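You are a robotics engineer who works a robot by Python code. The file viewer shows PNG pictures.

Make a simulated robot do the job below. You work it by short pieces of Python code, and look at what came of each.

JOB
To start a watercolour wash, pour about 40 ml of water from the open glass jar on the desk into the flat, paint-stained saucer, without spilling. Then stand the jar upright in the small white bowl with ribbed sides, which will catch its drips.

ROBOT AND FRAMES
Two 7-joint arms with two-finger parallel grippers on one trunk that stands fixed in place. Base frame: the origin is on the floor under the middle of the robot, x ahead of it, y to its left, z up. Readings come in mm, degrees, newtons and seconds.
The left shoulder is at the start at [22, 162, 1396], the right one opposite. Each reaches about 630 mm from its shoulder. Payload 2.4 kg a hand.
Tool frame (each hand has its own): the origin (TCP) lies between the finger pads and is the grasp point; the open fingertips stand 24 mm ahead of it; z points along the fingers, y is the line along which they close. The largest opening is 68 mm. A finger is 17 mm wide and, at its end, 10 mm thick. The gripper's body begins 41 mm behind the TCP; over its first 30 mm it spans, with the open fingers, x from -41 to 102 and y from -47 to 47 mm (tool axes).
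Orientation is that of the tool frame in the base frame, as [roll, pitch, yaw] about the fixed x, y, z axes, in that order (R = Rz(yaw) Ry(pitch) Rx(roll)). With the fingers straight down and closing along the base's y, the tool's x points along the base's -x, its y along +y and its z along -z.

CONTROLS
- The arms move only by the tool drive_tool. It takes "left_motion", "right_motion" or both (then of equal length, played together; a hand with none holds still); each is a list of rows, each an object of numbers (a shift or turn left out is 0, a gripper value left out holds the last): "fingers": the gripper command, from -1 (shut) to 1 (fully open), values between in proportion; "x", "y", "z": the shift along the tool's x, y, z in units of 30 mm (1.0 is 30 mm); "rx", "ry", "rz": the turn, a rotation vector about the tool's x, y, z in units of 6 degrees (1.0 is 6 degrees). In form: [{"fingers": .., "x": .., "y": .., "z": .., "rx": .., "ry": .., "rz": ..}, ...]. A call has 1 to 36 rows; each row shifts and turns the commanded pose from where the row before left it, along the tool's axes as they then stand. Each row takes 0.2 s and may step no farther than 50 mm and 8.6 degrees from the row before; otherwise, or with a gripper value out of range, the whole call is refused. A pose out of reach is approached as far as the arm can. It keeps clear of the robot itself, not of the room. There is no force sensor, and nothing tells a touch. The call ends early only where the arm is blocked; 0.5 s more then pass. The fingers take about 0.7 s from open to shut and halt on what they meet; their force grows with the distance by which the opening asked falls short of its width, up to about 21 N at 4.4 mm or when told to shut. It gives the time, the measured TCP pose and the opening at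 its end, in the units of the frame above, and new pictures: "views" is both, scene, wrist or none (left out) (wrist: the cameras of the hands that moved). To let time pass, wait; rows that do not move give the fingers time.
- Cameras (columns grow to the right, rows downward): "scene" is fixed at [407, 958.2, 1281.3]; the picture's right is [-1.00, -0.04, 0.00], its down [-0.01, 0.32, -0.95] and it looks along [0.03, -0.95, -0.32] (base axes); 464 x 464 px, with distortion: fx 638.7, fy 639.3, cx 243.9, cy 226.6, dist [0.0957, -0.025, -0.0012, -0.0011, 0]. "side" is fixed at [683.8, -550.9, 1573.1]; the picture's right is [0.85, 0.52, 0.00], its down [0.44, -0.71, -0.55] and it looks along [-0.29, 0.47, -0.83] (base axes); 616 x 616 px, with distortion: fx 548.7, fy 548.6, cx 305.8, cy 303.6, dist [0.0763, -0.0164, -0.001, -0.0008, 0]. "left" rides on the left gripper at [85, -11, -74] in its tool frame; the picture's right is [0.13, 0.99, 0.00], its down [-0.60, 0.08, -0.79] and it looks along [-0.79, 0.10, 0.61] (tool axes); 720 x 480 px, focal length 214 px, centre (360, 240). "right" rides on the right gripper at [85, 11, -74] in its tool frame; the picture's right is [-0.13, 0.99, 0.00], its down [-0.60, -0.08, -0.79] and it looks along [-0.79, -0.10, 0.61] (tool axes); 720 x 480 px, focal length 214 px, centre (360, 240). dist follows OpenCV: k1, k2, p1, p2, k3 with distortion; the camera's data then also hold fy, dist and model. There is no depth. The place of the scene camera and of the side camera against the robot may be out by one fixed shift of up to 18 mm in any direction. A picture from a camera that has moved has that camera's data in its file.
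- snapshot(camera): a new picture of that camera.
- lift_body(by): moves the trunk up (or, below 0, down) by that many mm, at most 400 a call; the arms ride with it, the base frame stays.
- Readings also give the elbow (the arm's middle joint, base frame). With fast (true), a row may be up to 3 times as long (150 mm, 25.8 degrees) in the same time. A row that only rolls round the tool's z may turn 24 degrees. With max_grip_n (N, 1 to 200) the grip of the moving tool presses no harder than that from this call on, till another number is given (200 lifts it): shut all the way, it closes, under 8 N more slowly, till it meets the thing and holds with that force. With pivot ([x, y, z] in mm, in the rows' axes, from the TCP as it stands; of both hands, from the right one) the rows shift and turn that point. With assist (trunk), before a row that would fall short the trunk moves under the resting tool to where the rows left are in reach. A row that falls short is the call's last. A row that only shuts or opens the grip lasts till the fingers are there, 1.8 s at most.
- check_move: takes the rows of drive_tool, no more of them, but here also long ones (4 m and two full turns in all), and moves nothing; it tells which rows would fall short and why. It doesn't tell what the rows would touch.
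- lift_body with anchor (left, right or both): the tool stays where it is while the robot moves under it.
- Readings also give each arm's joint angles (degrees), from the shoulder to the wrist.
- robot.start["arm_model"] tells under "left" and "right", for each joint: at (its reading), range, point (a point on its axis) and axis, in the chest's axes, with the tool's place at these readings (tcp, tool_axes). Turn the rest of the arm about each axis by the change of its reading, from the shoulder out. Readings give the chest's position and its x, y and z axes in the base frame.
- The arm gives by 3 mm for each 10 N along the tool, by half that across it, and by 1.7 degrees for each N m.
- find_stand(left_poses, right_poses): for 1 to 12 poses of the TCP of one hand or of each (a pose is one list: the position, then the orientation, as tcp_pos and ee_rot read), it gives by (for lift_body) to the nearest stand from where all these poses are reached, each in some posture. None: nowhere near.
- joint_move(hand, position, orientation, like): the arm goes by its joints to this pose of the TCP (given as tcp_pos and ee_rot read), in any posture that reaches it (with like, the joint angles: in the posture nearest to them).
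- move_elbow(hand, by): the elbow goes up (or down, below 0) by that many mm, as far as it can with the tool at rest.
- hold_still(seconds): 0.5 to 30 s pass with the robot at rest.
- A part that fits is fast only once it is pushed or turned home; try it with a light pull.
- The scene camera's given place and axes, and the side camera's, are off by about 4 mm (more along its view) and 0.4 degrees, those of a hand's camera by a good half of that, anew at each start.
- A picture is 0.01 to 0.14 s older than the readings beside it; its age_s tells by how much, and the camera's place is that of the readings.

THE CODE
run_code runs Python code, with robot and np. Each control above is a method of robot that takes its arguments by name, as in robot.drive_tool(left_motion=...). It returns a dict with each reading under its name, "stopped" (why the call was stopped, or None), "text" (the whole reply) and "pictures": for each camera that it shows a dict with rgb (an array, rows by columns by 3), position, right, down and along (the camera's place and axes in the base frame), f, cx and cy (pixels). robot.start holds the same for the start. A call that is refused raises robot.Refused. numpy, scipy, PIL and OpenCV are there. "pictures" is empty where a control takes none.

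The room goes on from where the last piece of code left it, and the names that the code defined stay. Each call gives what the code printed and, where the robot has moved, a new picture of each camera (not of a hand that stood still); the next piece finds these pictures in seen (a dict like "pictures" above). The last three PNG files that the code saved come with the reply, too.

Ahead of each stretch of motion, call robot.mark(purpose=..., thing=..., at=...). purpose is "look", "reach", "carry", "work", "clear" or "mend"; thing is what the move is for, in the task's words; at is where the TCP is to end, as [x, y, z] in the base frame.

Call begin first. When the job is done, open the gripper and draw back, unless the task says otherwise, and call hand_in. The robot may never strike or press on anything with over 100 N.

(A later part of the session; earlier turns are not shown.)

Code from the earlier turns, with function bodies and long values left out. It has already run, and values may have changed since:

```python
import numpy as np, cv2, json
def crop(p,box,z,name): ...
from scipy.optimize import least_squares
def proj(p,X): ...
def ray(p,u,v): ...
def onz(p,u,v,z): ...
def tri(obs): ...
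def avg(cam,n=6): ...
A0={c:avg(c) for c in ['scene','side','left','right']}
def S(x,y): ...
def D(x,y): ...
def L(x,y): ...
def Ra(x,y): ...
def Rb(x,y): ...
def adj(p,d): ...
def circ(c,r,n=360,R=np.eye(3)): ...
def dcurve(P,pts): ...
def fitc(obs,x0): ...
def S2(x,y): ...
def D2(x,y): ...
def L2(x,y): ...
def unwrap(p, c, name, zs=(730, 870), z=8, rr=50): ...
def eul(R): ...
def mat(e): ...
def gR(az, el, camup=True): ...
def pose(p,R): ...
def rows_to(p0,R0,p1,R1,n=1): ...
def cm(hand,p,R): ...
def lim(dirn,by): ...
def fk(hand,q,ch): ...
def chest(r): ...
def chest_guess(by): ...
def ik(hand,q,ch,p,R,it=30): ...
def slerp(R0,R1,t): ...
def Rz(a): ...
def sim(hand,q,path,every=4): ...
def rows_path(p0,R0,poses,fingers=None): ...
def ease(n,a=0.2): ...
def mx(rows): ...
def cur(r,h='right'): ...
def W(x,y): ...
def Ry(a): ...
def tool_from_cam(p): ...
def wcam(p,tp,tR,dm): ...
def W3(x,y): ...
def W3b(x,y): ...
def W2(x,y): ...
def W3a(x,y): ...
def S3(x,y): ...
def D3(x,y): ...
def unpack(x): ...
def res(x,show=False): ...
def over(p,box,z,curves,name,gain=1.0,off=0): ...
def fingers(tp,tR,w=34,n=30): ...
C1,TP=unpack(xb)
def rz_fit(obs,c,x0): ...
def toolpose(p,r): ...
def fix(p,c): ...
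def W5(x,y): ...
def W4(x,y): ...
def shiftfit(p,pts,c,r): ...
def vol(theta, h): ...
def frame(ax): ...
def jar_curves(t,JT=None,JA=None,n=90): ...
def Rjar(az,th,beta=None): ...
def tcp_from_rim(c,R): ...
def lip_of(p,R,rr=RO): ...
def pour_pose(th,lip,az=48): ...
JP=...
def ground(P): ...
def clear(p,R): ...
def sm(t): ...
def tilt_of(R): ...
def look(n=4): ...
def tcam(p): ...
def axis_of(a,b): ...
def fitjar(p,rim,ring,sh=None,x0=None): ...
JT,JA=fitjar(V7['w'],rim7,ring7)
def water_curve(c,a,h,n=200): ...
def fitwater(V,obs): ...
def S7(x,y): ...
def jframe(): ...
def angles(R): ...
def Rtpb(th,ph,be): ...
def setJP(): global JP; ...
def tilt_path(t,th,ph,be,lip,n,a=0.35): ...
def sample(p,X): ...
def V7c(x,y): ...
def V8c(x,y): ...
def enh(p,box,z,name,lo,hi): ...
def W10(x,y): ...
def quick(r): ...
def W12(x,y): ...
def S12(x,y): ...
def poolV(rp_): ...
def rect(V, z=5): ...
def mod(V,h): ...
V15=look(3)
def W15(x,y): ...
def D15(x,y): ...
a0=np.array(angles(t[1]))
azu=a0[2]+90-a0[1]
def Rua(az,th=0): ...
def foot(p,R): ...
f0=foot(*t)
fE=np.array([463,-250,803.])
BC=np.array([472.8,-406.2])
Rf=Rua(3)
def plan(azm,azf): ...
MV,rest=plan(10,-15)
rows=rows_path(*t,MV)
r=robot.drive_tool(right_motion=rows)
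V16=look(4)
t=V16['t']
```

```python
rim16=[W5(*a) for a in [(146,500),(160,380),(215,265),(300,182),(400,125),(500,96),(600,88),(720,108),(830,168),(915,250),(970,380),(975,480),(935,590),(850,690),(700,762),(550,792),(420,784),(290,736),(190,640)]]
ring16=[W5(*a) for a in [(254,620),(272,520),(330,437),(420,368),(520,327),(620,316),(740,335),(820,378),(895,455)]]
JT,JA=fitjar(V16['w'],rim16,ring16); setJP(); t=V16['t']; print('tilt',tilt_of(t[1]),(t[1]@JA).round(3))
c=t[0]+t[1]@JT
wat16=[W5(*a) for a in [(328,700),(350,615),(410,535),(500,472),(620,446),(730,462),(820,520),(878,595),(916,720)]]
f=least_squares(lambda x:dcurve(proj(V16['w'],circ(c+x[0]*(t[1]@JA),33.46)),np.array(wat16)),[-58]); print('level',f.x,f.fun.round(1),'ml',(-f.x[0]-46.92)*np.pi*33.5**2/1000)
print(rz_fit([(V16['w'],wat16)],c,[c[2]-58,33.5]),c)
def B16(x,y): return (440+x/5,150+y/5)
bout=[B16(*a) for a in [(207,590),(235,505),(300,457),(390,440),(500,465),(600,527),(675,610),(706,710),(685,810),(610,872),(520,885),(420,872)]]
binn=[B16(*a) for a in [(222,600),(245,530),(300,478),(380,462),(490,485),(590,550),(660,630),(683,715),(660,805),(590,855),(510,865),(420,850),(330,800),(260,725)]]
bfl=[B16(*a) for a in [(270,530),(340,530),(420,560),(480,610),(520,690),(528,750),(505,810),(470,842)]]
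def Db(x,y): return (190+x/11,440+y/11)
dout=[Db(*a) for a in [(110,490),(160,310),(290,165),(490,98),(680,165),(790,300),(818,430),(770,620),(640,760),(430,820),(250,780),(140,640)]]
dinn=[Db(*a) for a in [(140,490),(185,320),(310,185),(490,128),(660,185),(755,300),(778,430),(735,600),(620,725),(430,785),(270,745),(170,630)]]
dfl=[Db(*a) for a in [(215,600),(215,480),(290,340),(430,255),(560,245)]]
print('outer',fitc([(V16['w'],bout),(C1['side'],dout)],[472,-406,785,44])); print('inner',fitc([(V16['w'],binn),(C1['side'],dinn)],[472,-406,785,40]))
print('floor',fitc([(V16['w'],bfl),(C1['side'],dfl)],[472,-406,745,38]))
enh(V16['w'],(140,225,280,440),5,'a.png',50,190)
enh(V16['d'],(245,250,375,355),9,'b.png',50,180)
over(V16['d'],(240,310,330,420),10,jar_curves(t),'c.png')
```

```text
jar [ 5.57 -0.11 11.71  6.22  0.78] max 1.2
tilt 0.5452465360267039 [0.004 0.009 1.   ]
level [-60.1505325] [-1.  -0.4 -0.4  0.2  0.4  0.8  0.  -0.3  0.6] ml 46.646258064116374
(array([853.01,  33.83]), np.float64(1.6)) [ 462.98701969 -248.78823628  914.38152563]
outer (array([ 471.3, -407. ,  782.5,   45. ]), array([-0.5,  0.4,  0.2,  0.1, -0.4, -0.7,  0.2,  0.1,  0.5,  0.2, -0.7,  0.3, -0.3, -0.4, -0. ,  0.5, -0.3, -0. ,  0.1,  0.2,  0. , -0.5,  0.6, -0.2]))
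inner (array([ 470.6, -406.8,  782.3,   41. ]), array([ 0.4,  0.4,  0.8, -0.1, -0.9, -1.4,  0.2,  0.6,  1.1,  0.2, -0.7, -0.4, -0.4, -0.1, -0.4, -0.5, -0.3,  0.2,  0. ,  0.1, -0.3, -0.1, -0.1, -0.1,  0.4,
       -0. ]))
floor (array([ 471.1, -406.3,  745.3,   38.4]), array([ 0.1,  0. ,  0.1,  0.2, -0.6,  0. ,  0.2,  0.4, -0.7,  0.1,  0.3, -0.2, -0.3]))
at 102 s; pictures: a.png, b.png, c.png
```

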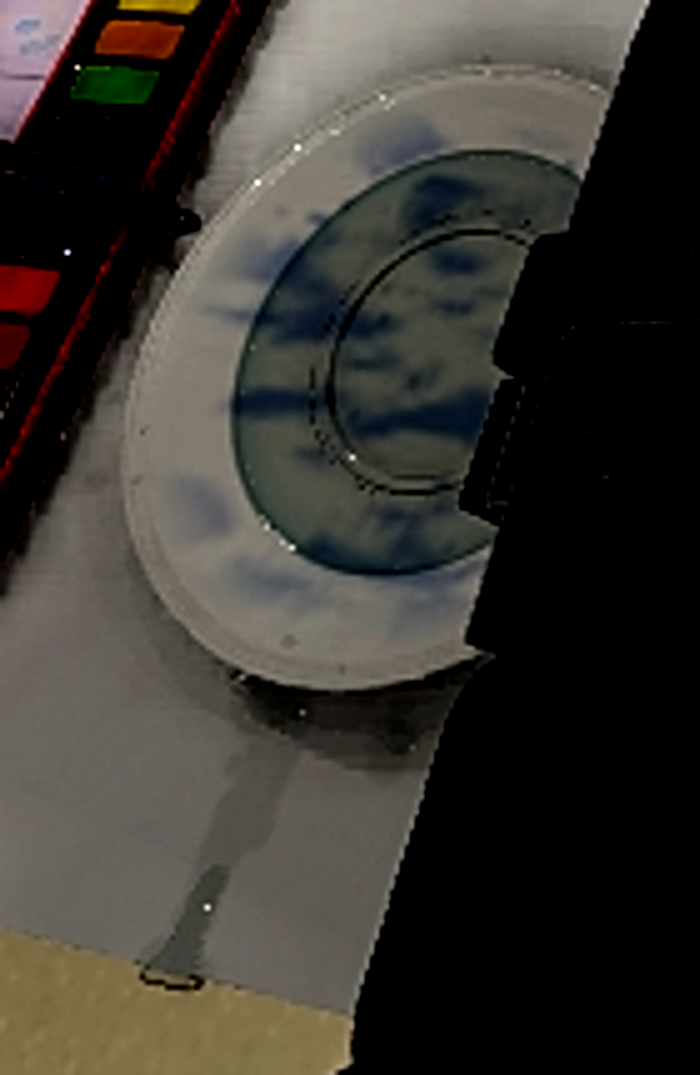

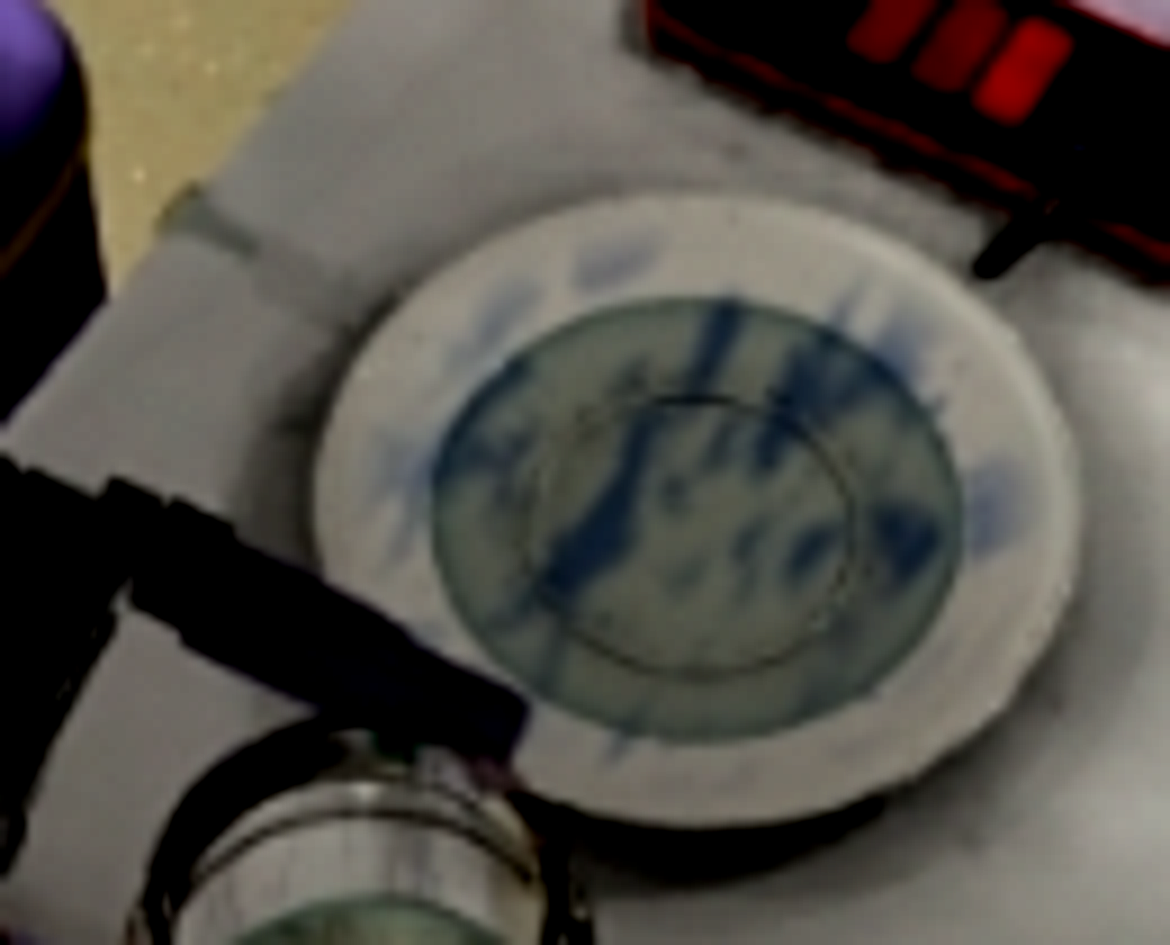

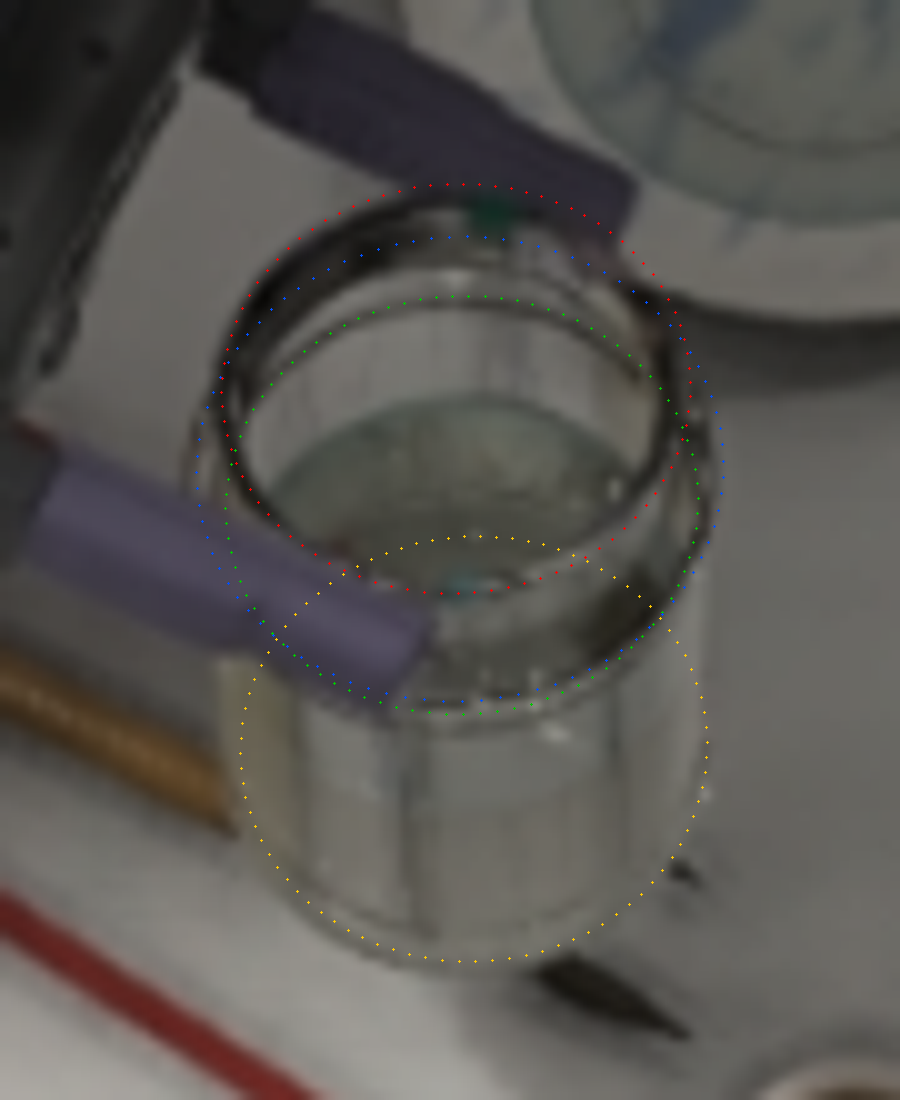

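```python
BC=np.array([471.0,-406.7]); t=V16['t']; f0=foot(*t); Rf=Rua(-15)
fH=np.r_[BC,794.]; MV=[]
for k in ease(15,0.35):
    R=slerp(t[1],Rf,k); fp=f0+(fH-f0)*k; fp[2]=f0[2]+(fH[2]-f0[2])*k**4+4*np.sin(np.pi*k)
    MV.append((fp-foot(np.zeros(3),R),R))
rows=rows_path(*t,MV); print(mx(rows),robot.check_move(right_motion=rows)['text'])
robot.mark(purpose='carry',thing='open glass jar',at=[float(v) for v in MV[-1][0]])
r=robot.drive_tool(right_motion=rows); print(r['text'])
V17=look(6); t=V17['t']; print(tilt_of(t[1]),t[1]@JA,foot(*t))
over(V17['s'],(200,165,280,270),10,[],'a.png')
over(V17['d'],(185,420,285,530),10,[],'b.png',1.2,10)
over(V17['w'],(280,145,445,295),7,jar_curves(t)[:2],'c.png',1.1,10)
```

```text
(np.float64(13.697790884745178), np.float64(2.224406798800559)) every row is in reach
time_s: 106.0
left_tcp_pos: [137.7, 335.5, 489.9]
left_ee_rot: [-179.9, -0.1, 179.9]
left_opening: 67.8
left_joint angles: [-45.2, 36.1, 27.4, 120.6, 44.7, -67.9, -1.3]
left_elbow: [-60.2, 314.2, 755.3]
right_tcp_pos: [458.9, -402.0, 904.1]
right_ee_rot: [178.0, -77.0, -13.2]
right_opening: 62.2
right_joint angles: [104.0, 95.4, -67.7, 113.2, 47.6, -45.4, -131.4]
right_elbow: [90.7, -403.0, 876.3]
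right joints allow a turn about the tool's z of: [300.0, -40.0]
trunk travel left (down, up): [-84.0, 766.0]
chest position: [75.4, -0.3, 870.6]
chest axes: [[0.9552, 0.0003, -0.2961], [0.0, 1.0, 0.0009], [0.2961, -0.0009, 0.9552]]
0.2657416078800833 [-0.00349784 -0.00304576  0.99998924] [ 471.93093376 -404.94985793  794.28363741]
at 106 s; pictures: scene, right, side, a.png, b.png, c.png
```

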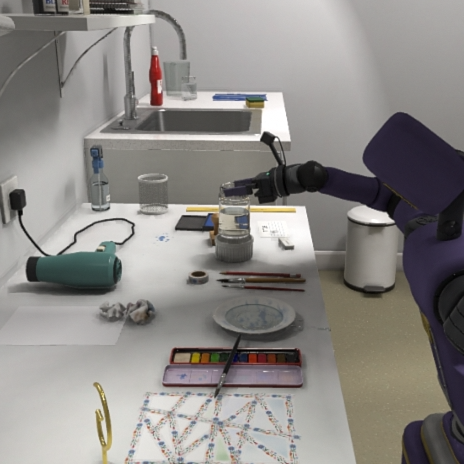

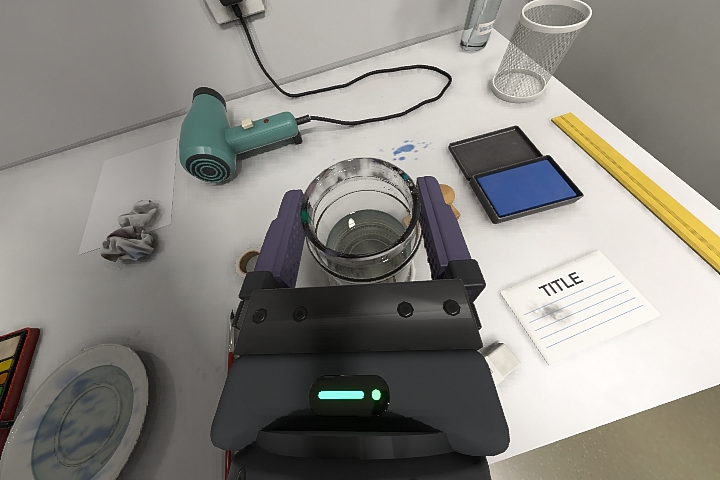

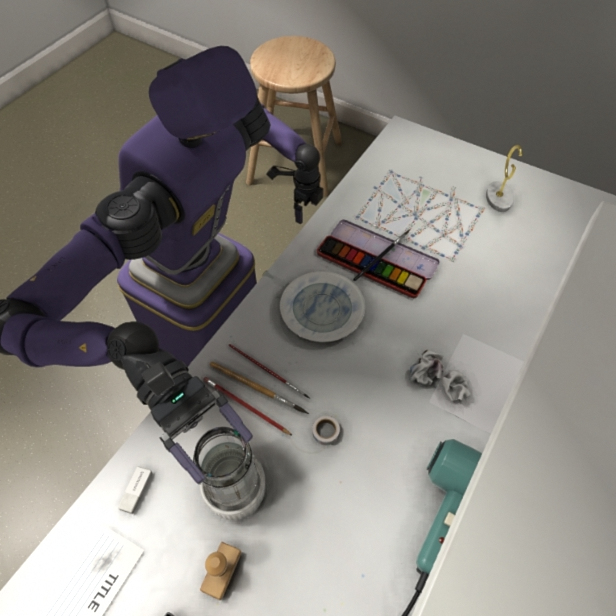

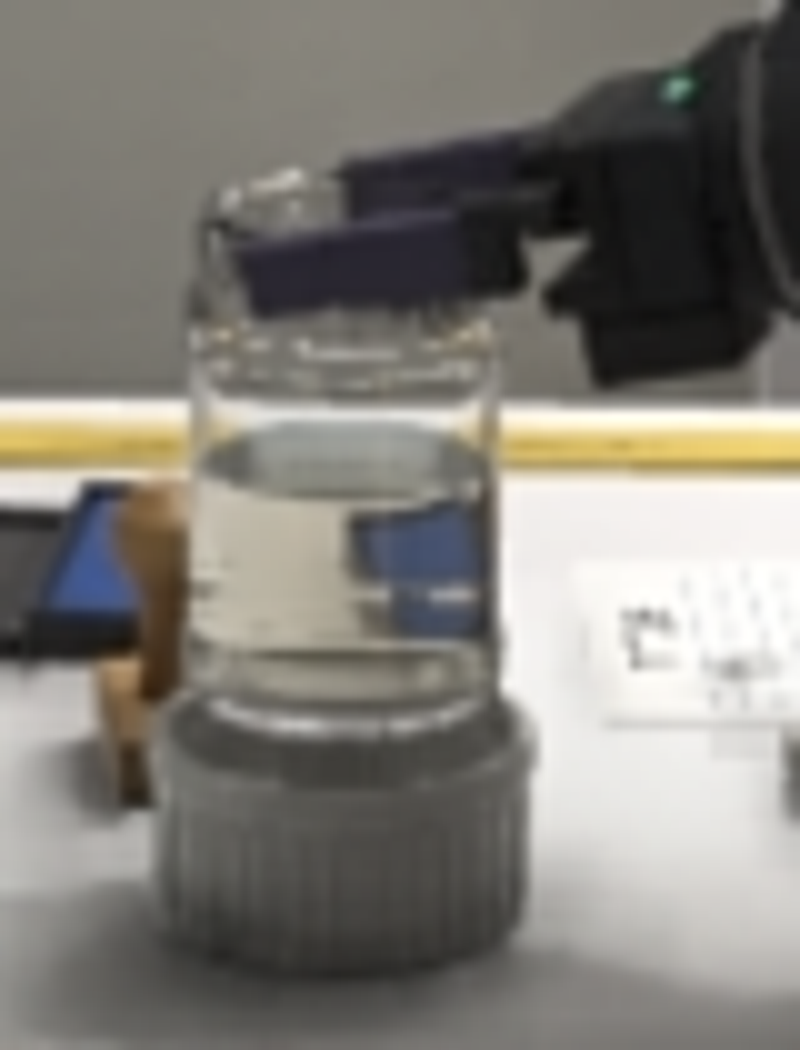

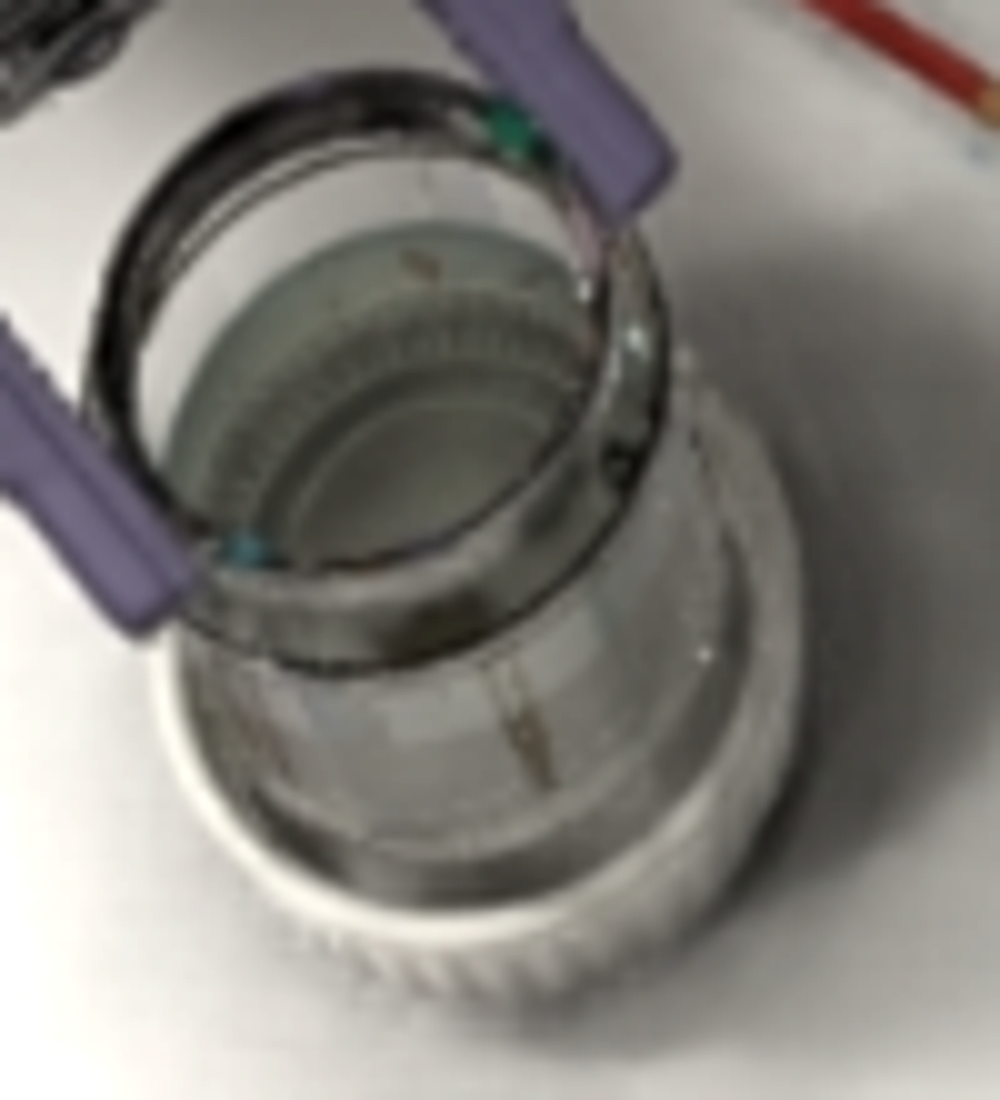

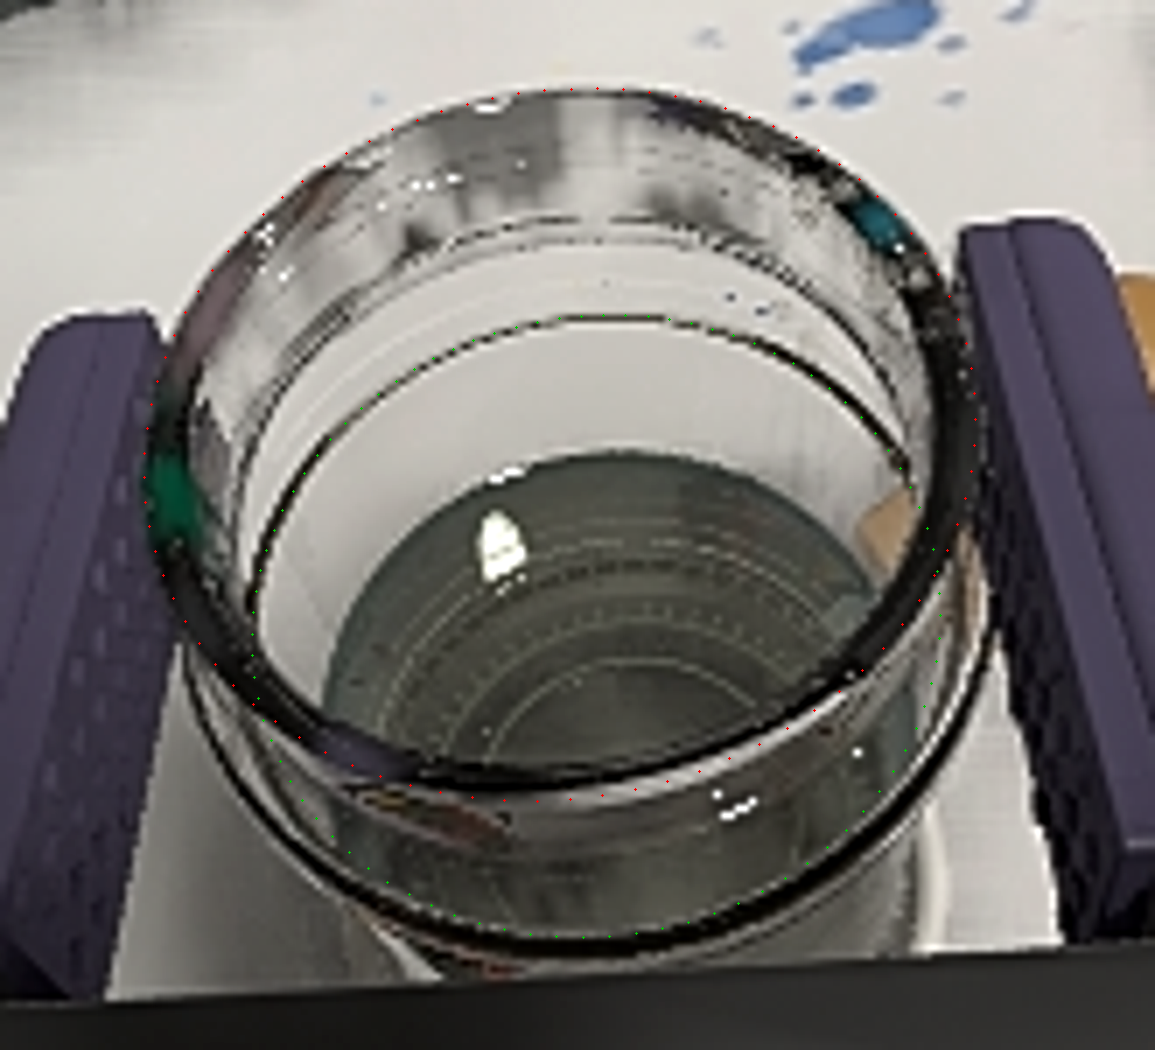

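```python
def D17(x,y): return (185+x/10,420+y/10)
def S17(x,y): return (200+x/10,165+y/10)
jrim=[D17(*a) for a in [(100,340),(130,225),(210,130),(300,82),(385,70),(480,92),(560,155),(612,290),(580,430),(480,530),(350,575),(230,562),(135,470)]]
print('jar rim',fitc([(V17['d'],jrim),(V17['s'],[S17(205,215),S17(300,170)])],[471,-405,906,31.5]))
def xyfit(p,pts,z,r=None):
    f=least_squares(lambda x:dcurve(proj(p,circ([x[0],x[1],z],x[2] if r is None else r)),np.array(pts)),[471,-406,35]); return f.x.round(1),np.abs(f.fun).max().round(1)
for dz in (0,-2):
    print('rim',xyfit(V17['d'],jrim,906.8+dz))
    print('foot',xyfit(V17['d'],[D17(*a) for a in [(255,790),(320,840),(420,866),(530,850),(620,790),(690,690),(725,590),(715,490)]],797+dz))
    print('bowl',xyfit(C1['side'],dout,783+dz),xyfit(C1['side'],dinn,783+dz))
for nm,(u,v) in dict(jar_front=S17(343,742),bowl_front=S17(344,783),bowl_foot=S17(344,975)).items():
    d=ray(V17['s'],u,v); y=-406+{'jar_front':32,'bowl_front':41,'bowl_foot':42}[nm]; print(nm,(V17['s']['position']+d*(y-V17['s']['position'][1])/d[1]).round(1))
over(V17['d'],(185,420,285,530),10,jar_curves(t)+[circ([*BC,783],45,90),circ([*BC,783],41,90)],'a.png',1.2,10)
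over(V17['w'],(320,240,440,295),10,[circ([*BC,783],45,200),circ([*BC,783],41,200),circ(foot(*t)+[0,0,8],36.7,200)],'b.png',1.2,10)
```

```text
jar rim (array([ 472.1, -408. ,  908.8,   31.1]), array([-0.2, -0. ,  0.1,  0.2,  0.1, -0. , -0.2, -0.1,  0.2, -0.2, -0.1,  0.5, -0.3,  0.2,  0.1]))
rim (array([ 471.5, -407.6,   31.2]), np.float64(0.5))
foot (array([ 471.1, -407.6,   37.1]), np.float64(0.6))
bowl (array([ 471.5, -407. ,   45. ]), np.float64(0.7)) (array([ 470.9, -406.9,   40.8]), np.float64(0.5))
rim (array([ 470.8, -407.2,   31.3]), np.float64(0.5))
foot (array([ 470.5, -407.3,   37.2]), np.float64(0.6))
bowl (array([ 471. , -406.7,   45.1]), np.float64(0.7)) (array([ 470.3, -406.6,   40.9]), np.float64(0.5))
jar_front [ 470.4 -374.   793.1]
bowl_front [ 469.8 -365.   786.6]
bowl_foot [ 469.8 -364.   740.9]
at 106 s; pictures: a.png, b.png
```

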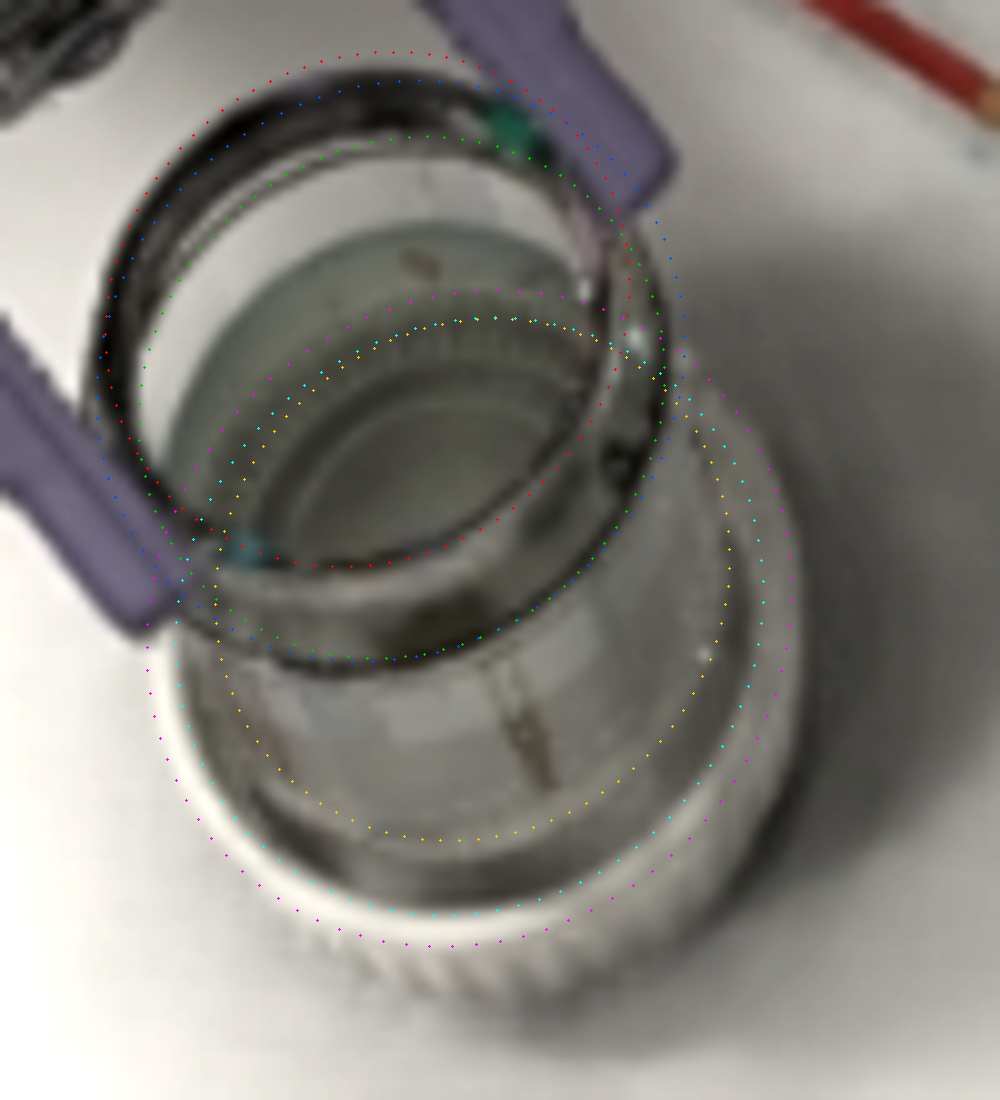

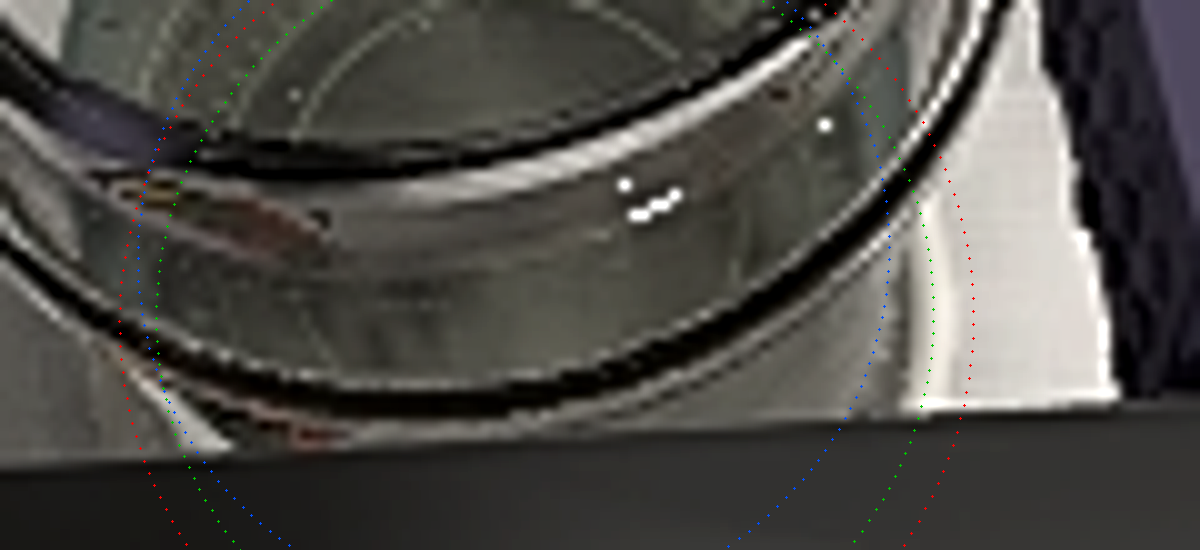

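```python
t=V17['t']; p0,R0=t
MV=[(p0+np.array([0,0.5*min(1,3*k),-37*k]),R0) for k in ease(9,0.4)]
robot.mark(purpose='carry',thing='open glass jar',at=[float(v) for v in p0+[0,0.5,-49]])
r=robot.drive_tool(right_motion=rows_path(*t,MV)); print(r['right_tcp_pos'],r['right_ee_rot'],r['right_opening'],r['stopped'])
V18=look(4); t=V18['t']; print(tilt_of(t[1]),foot(*t),t[0]-p0)
over(V18['s'],(200,165,280,270),10,[],'a.png')
over(V18['d'],(185,420,285,530),10,[circ([*BC,783],45,90)],'b.png',1.2,10)
over(V18['w'],(280,145,445,295),7,jar_curves(t)[:2],'c.png',1.1,10)
```

```text
[460.4, -403.2, 871.1] [177.9, -76.9, -13.1] 62.2 None
0.2246906169739279 [ 473.13444447 -406.21076745  759.78451553] [  1.26452424  -1.23068052 -34.49289268]
at 108 s; pictures: scene, right, side, a.png, b.png, c.png
```

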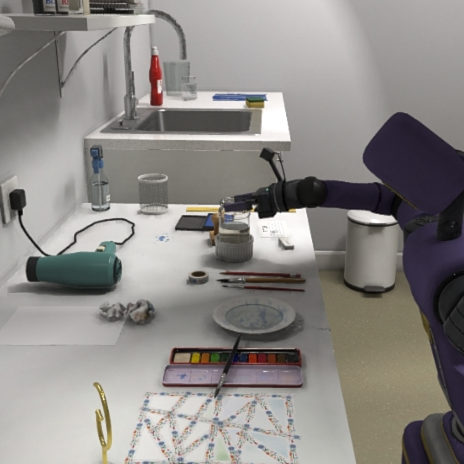

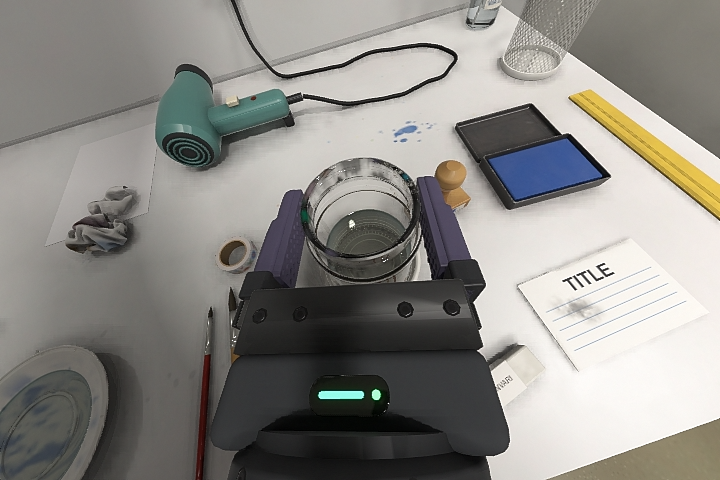

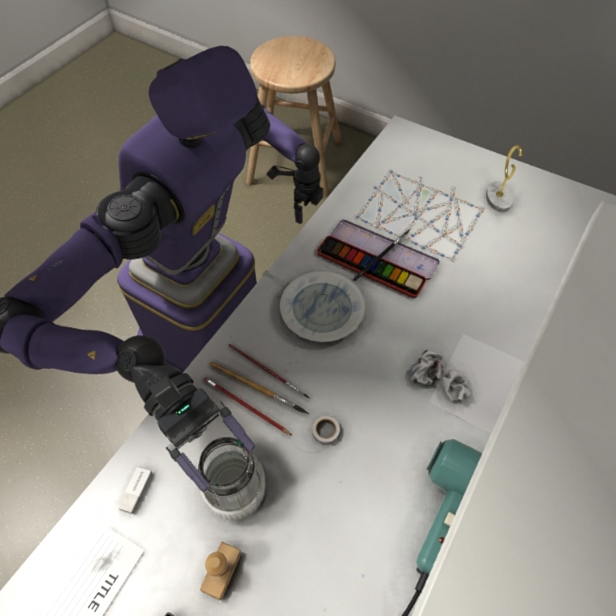

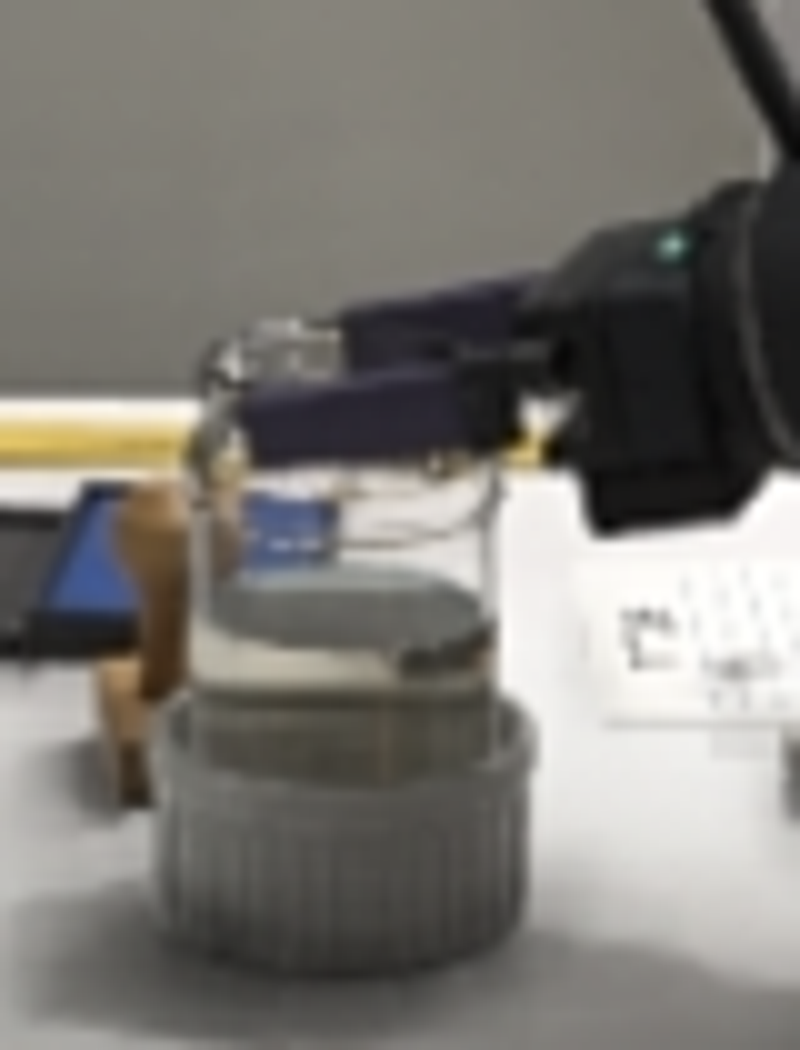

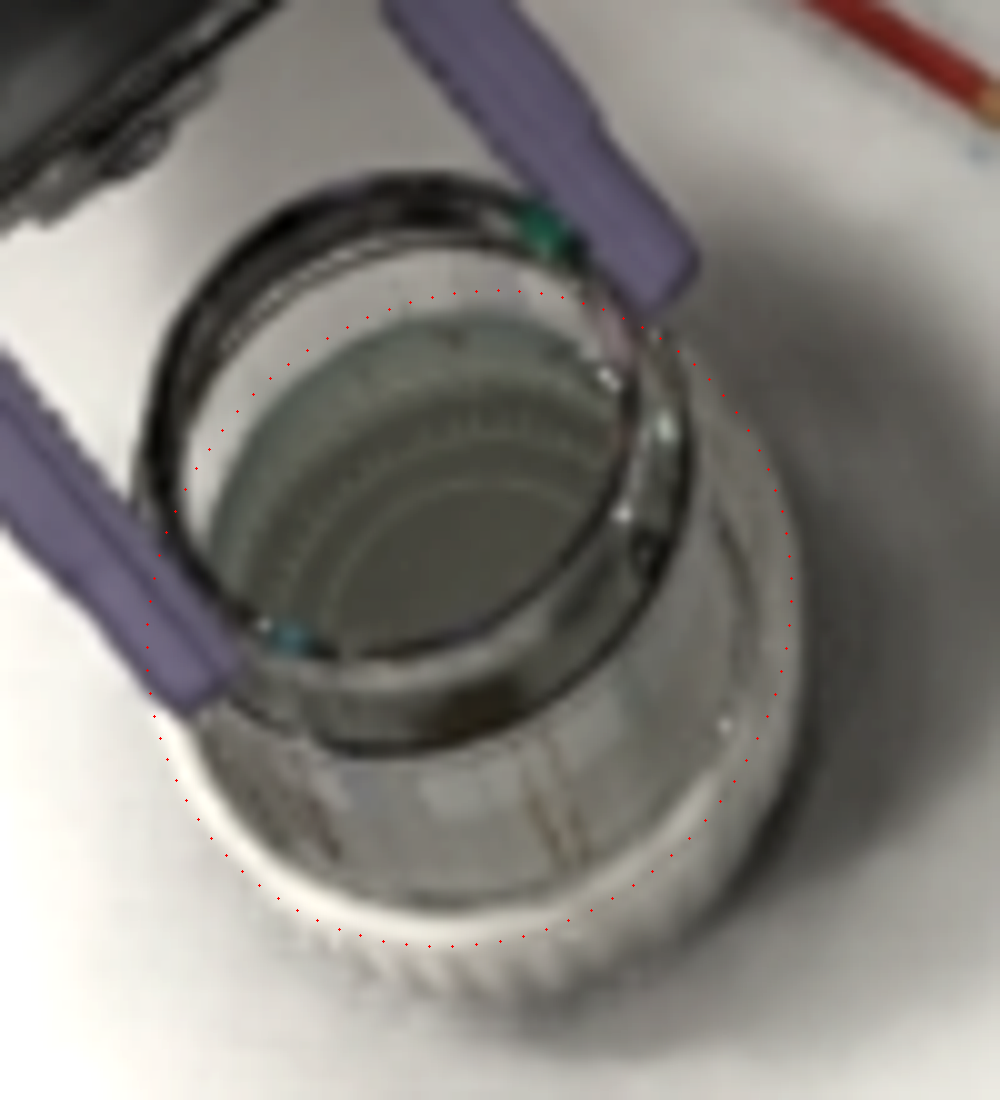

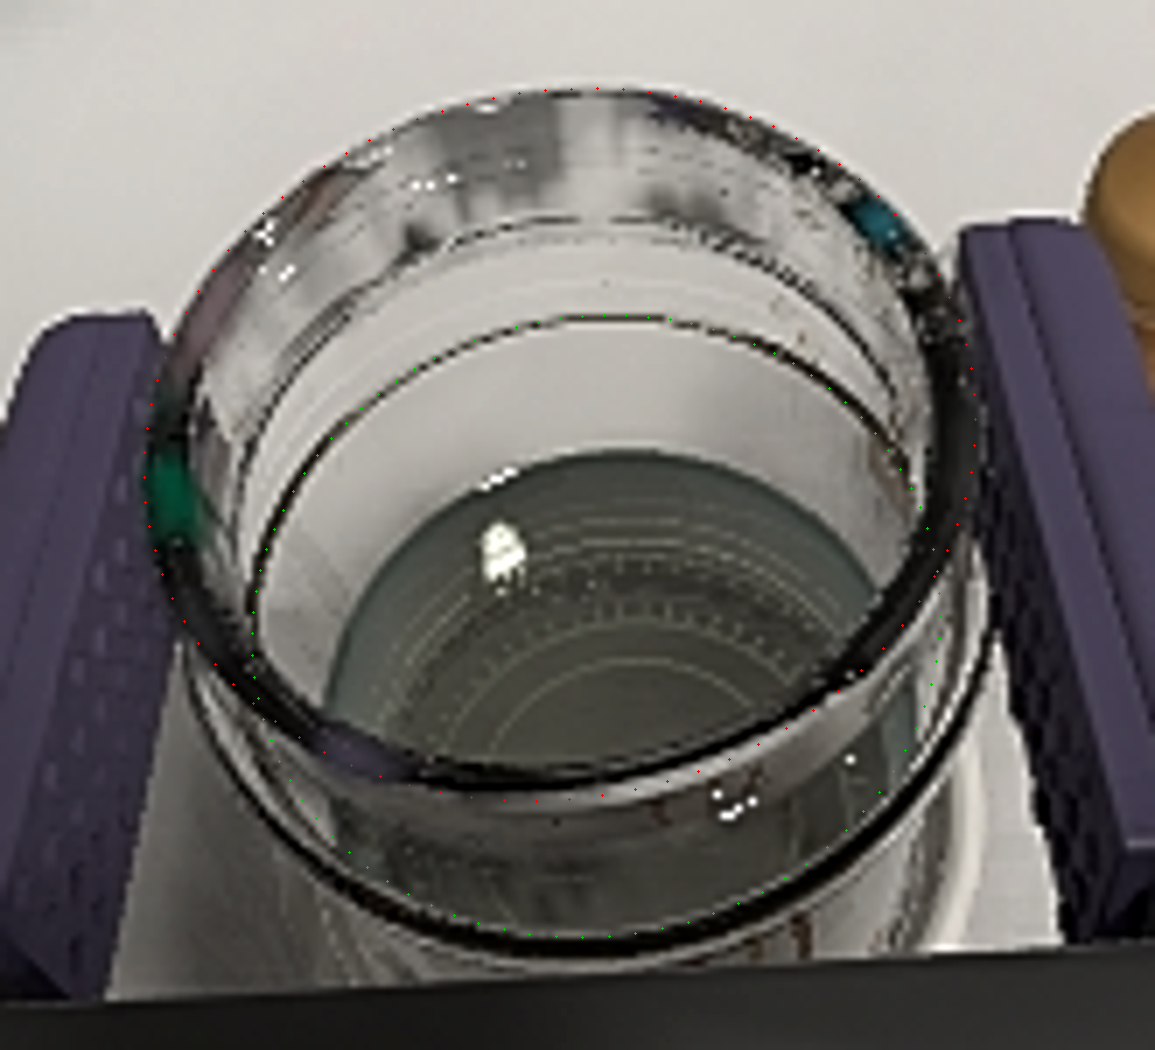

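```python
def handz(Va,Vb,pt=[20,-40,-75]):
    ua=proj(Va['s'],Va['t'][0]+Va['t'][1]@pt)[0]; x,y=int(ua[0]),int(ua[1])
    f=lambda V:cv2.resize(cv2.cvtColor(V['s']['rgb'],cv2.COLOR_RGB2GRAY),None,fx=10,fy=10,interpolation=cv2.INTER_CUBIC).astype(np.float32).clip(0,75)
    a,b=f(Va),f(Vb); T=a[(y-10)*10:(y+12)*10,(x-14)*10:(x+12)*10]; M=cv2.matchTemplate(b[(y-35)*10:(y+37)*10,(x-18)*10:(x+16)*10],T,cv2.TM_CCOEFF_NORMED)
    j,i=np.unravel_index(M.argmax(),M.shape); P=Va['t'][0]+Va['t'][1]@pt; k=(proj(Va['s'],P-[0,0,10])-proj(Va['s'],P))[0,1]/10
    return round((j-250)/10/k,1),round(M.max(),2)
print('sank',handz(V17,V18),tool_from_cam(V17['w'])[0],tool_from_cam(V18['w'])[0])
t=V18['t']; p0,R0=t
MV=[(p0+np.array([-0.5*k,0,-12.5*k]),R0) for k in ease(7,0.4)]
robot.mark(purpose='carry',thing='open glass jar',at=[float(v) for v in MV[-1][0]])
r=robot.drive_tool(right_motion=rows_path(*t,MV)); print(r['right_tcp_pos'],r['right_ee_rot'],r['right_opening'],r['stopped'],r['right_elbow'])
V19=look(4); t=V19['t']; print(tilt_of(t[1]),foot(*t),t[0]-p0,'sank',handz(V18,V19),handz(V17,V19))
over(V19['s'],(200,165,280,270),10,[],'a.png')
over(V19['d'],(185,420,285,530),10,[circ([*BC,783],45,90)],'b.png',1.2,10)
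over(V19['w'],(280,145,445,295),7,jar_curves(t)[:2],'c.png',1.1,10)
```

```text
sank (np.float64(34.2), np.float32(0.98)) [ 459.10123914 -402.01969322  902.84046478] [ 460.36497784 -403.25107856  868.34764307]
[458.8, -402.6, 859.3] [177.2, -77.2, -12.4] 62.2 None [84.9, -403.5, 875.5]
0.39144242341174973 [ 471.25374765 -406.27365018  748.64245277] [ -2.29065741   0.39966343 -11.20294808] sank (np.float64(10.7), np.float32(0.97)) (np.float64(44.7), np.float32(0.97))
at 110 s; pictures: scene, right, side, a.png, b.png, c.png
```

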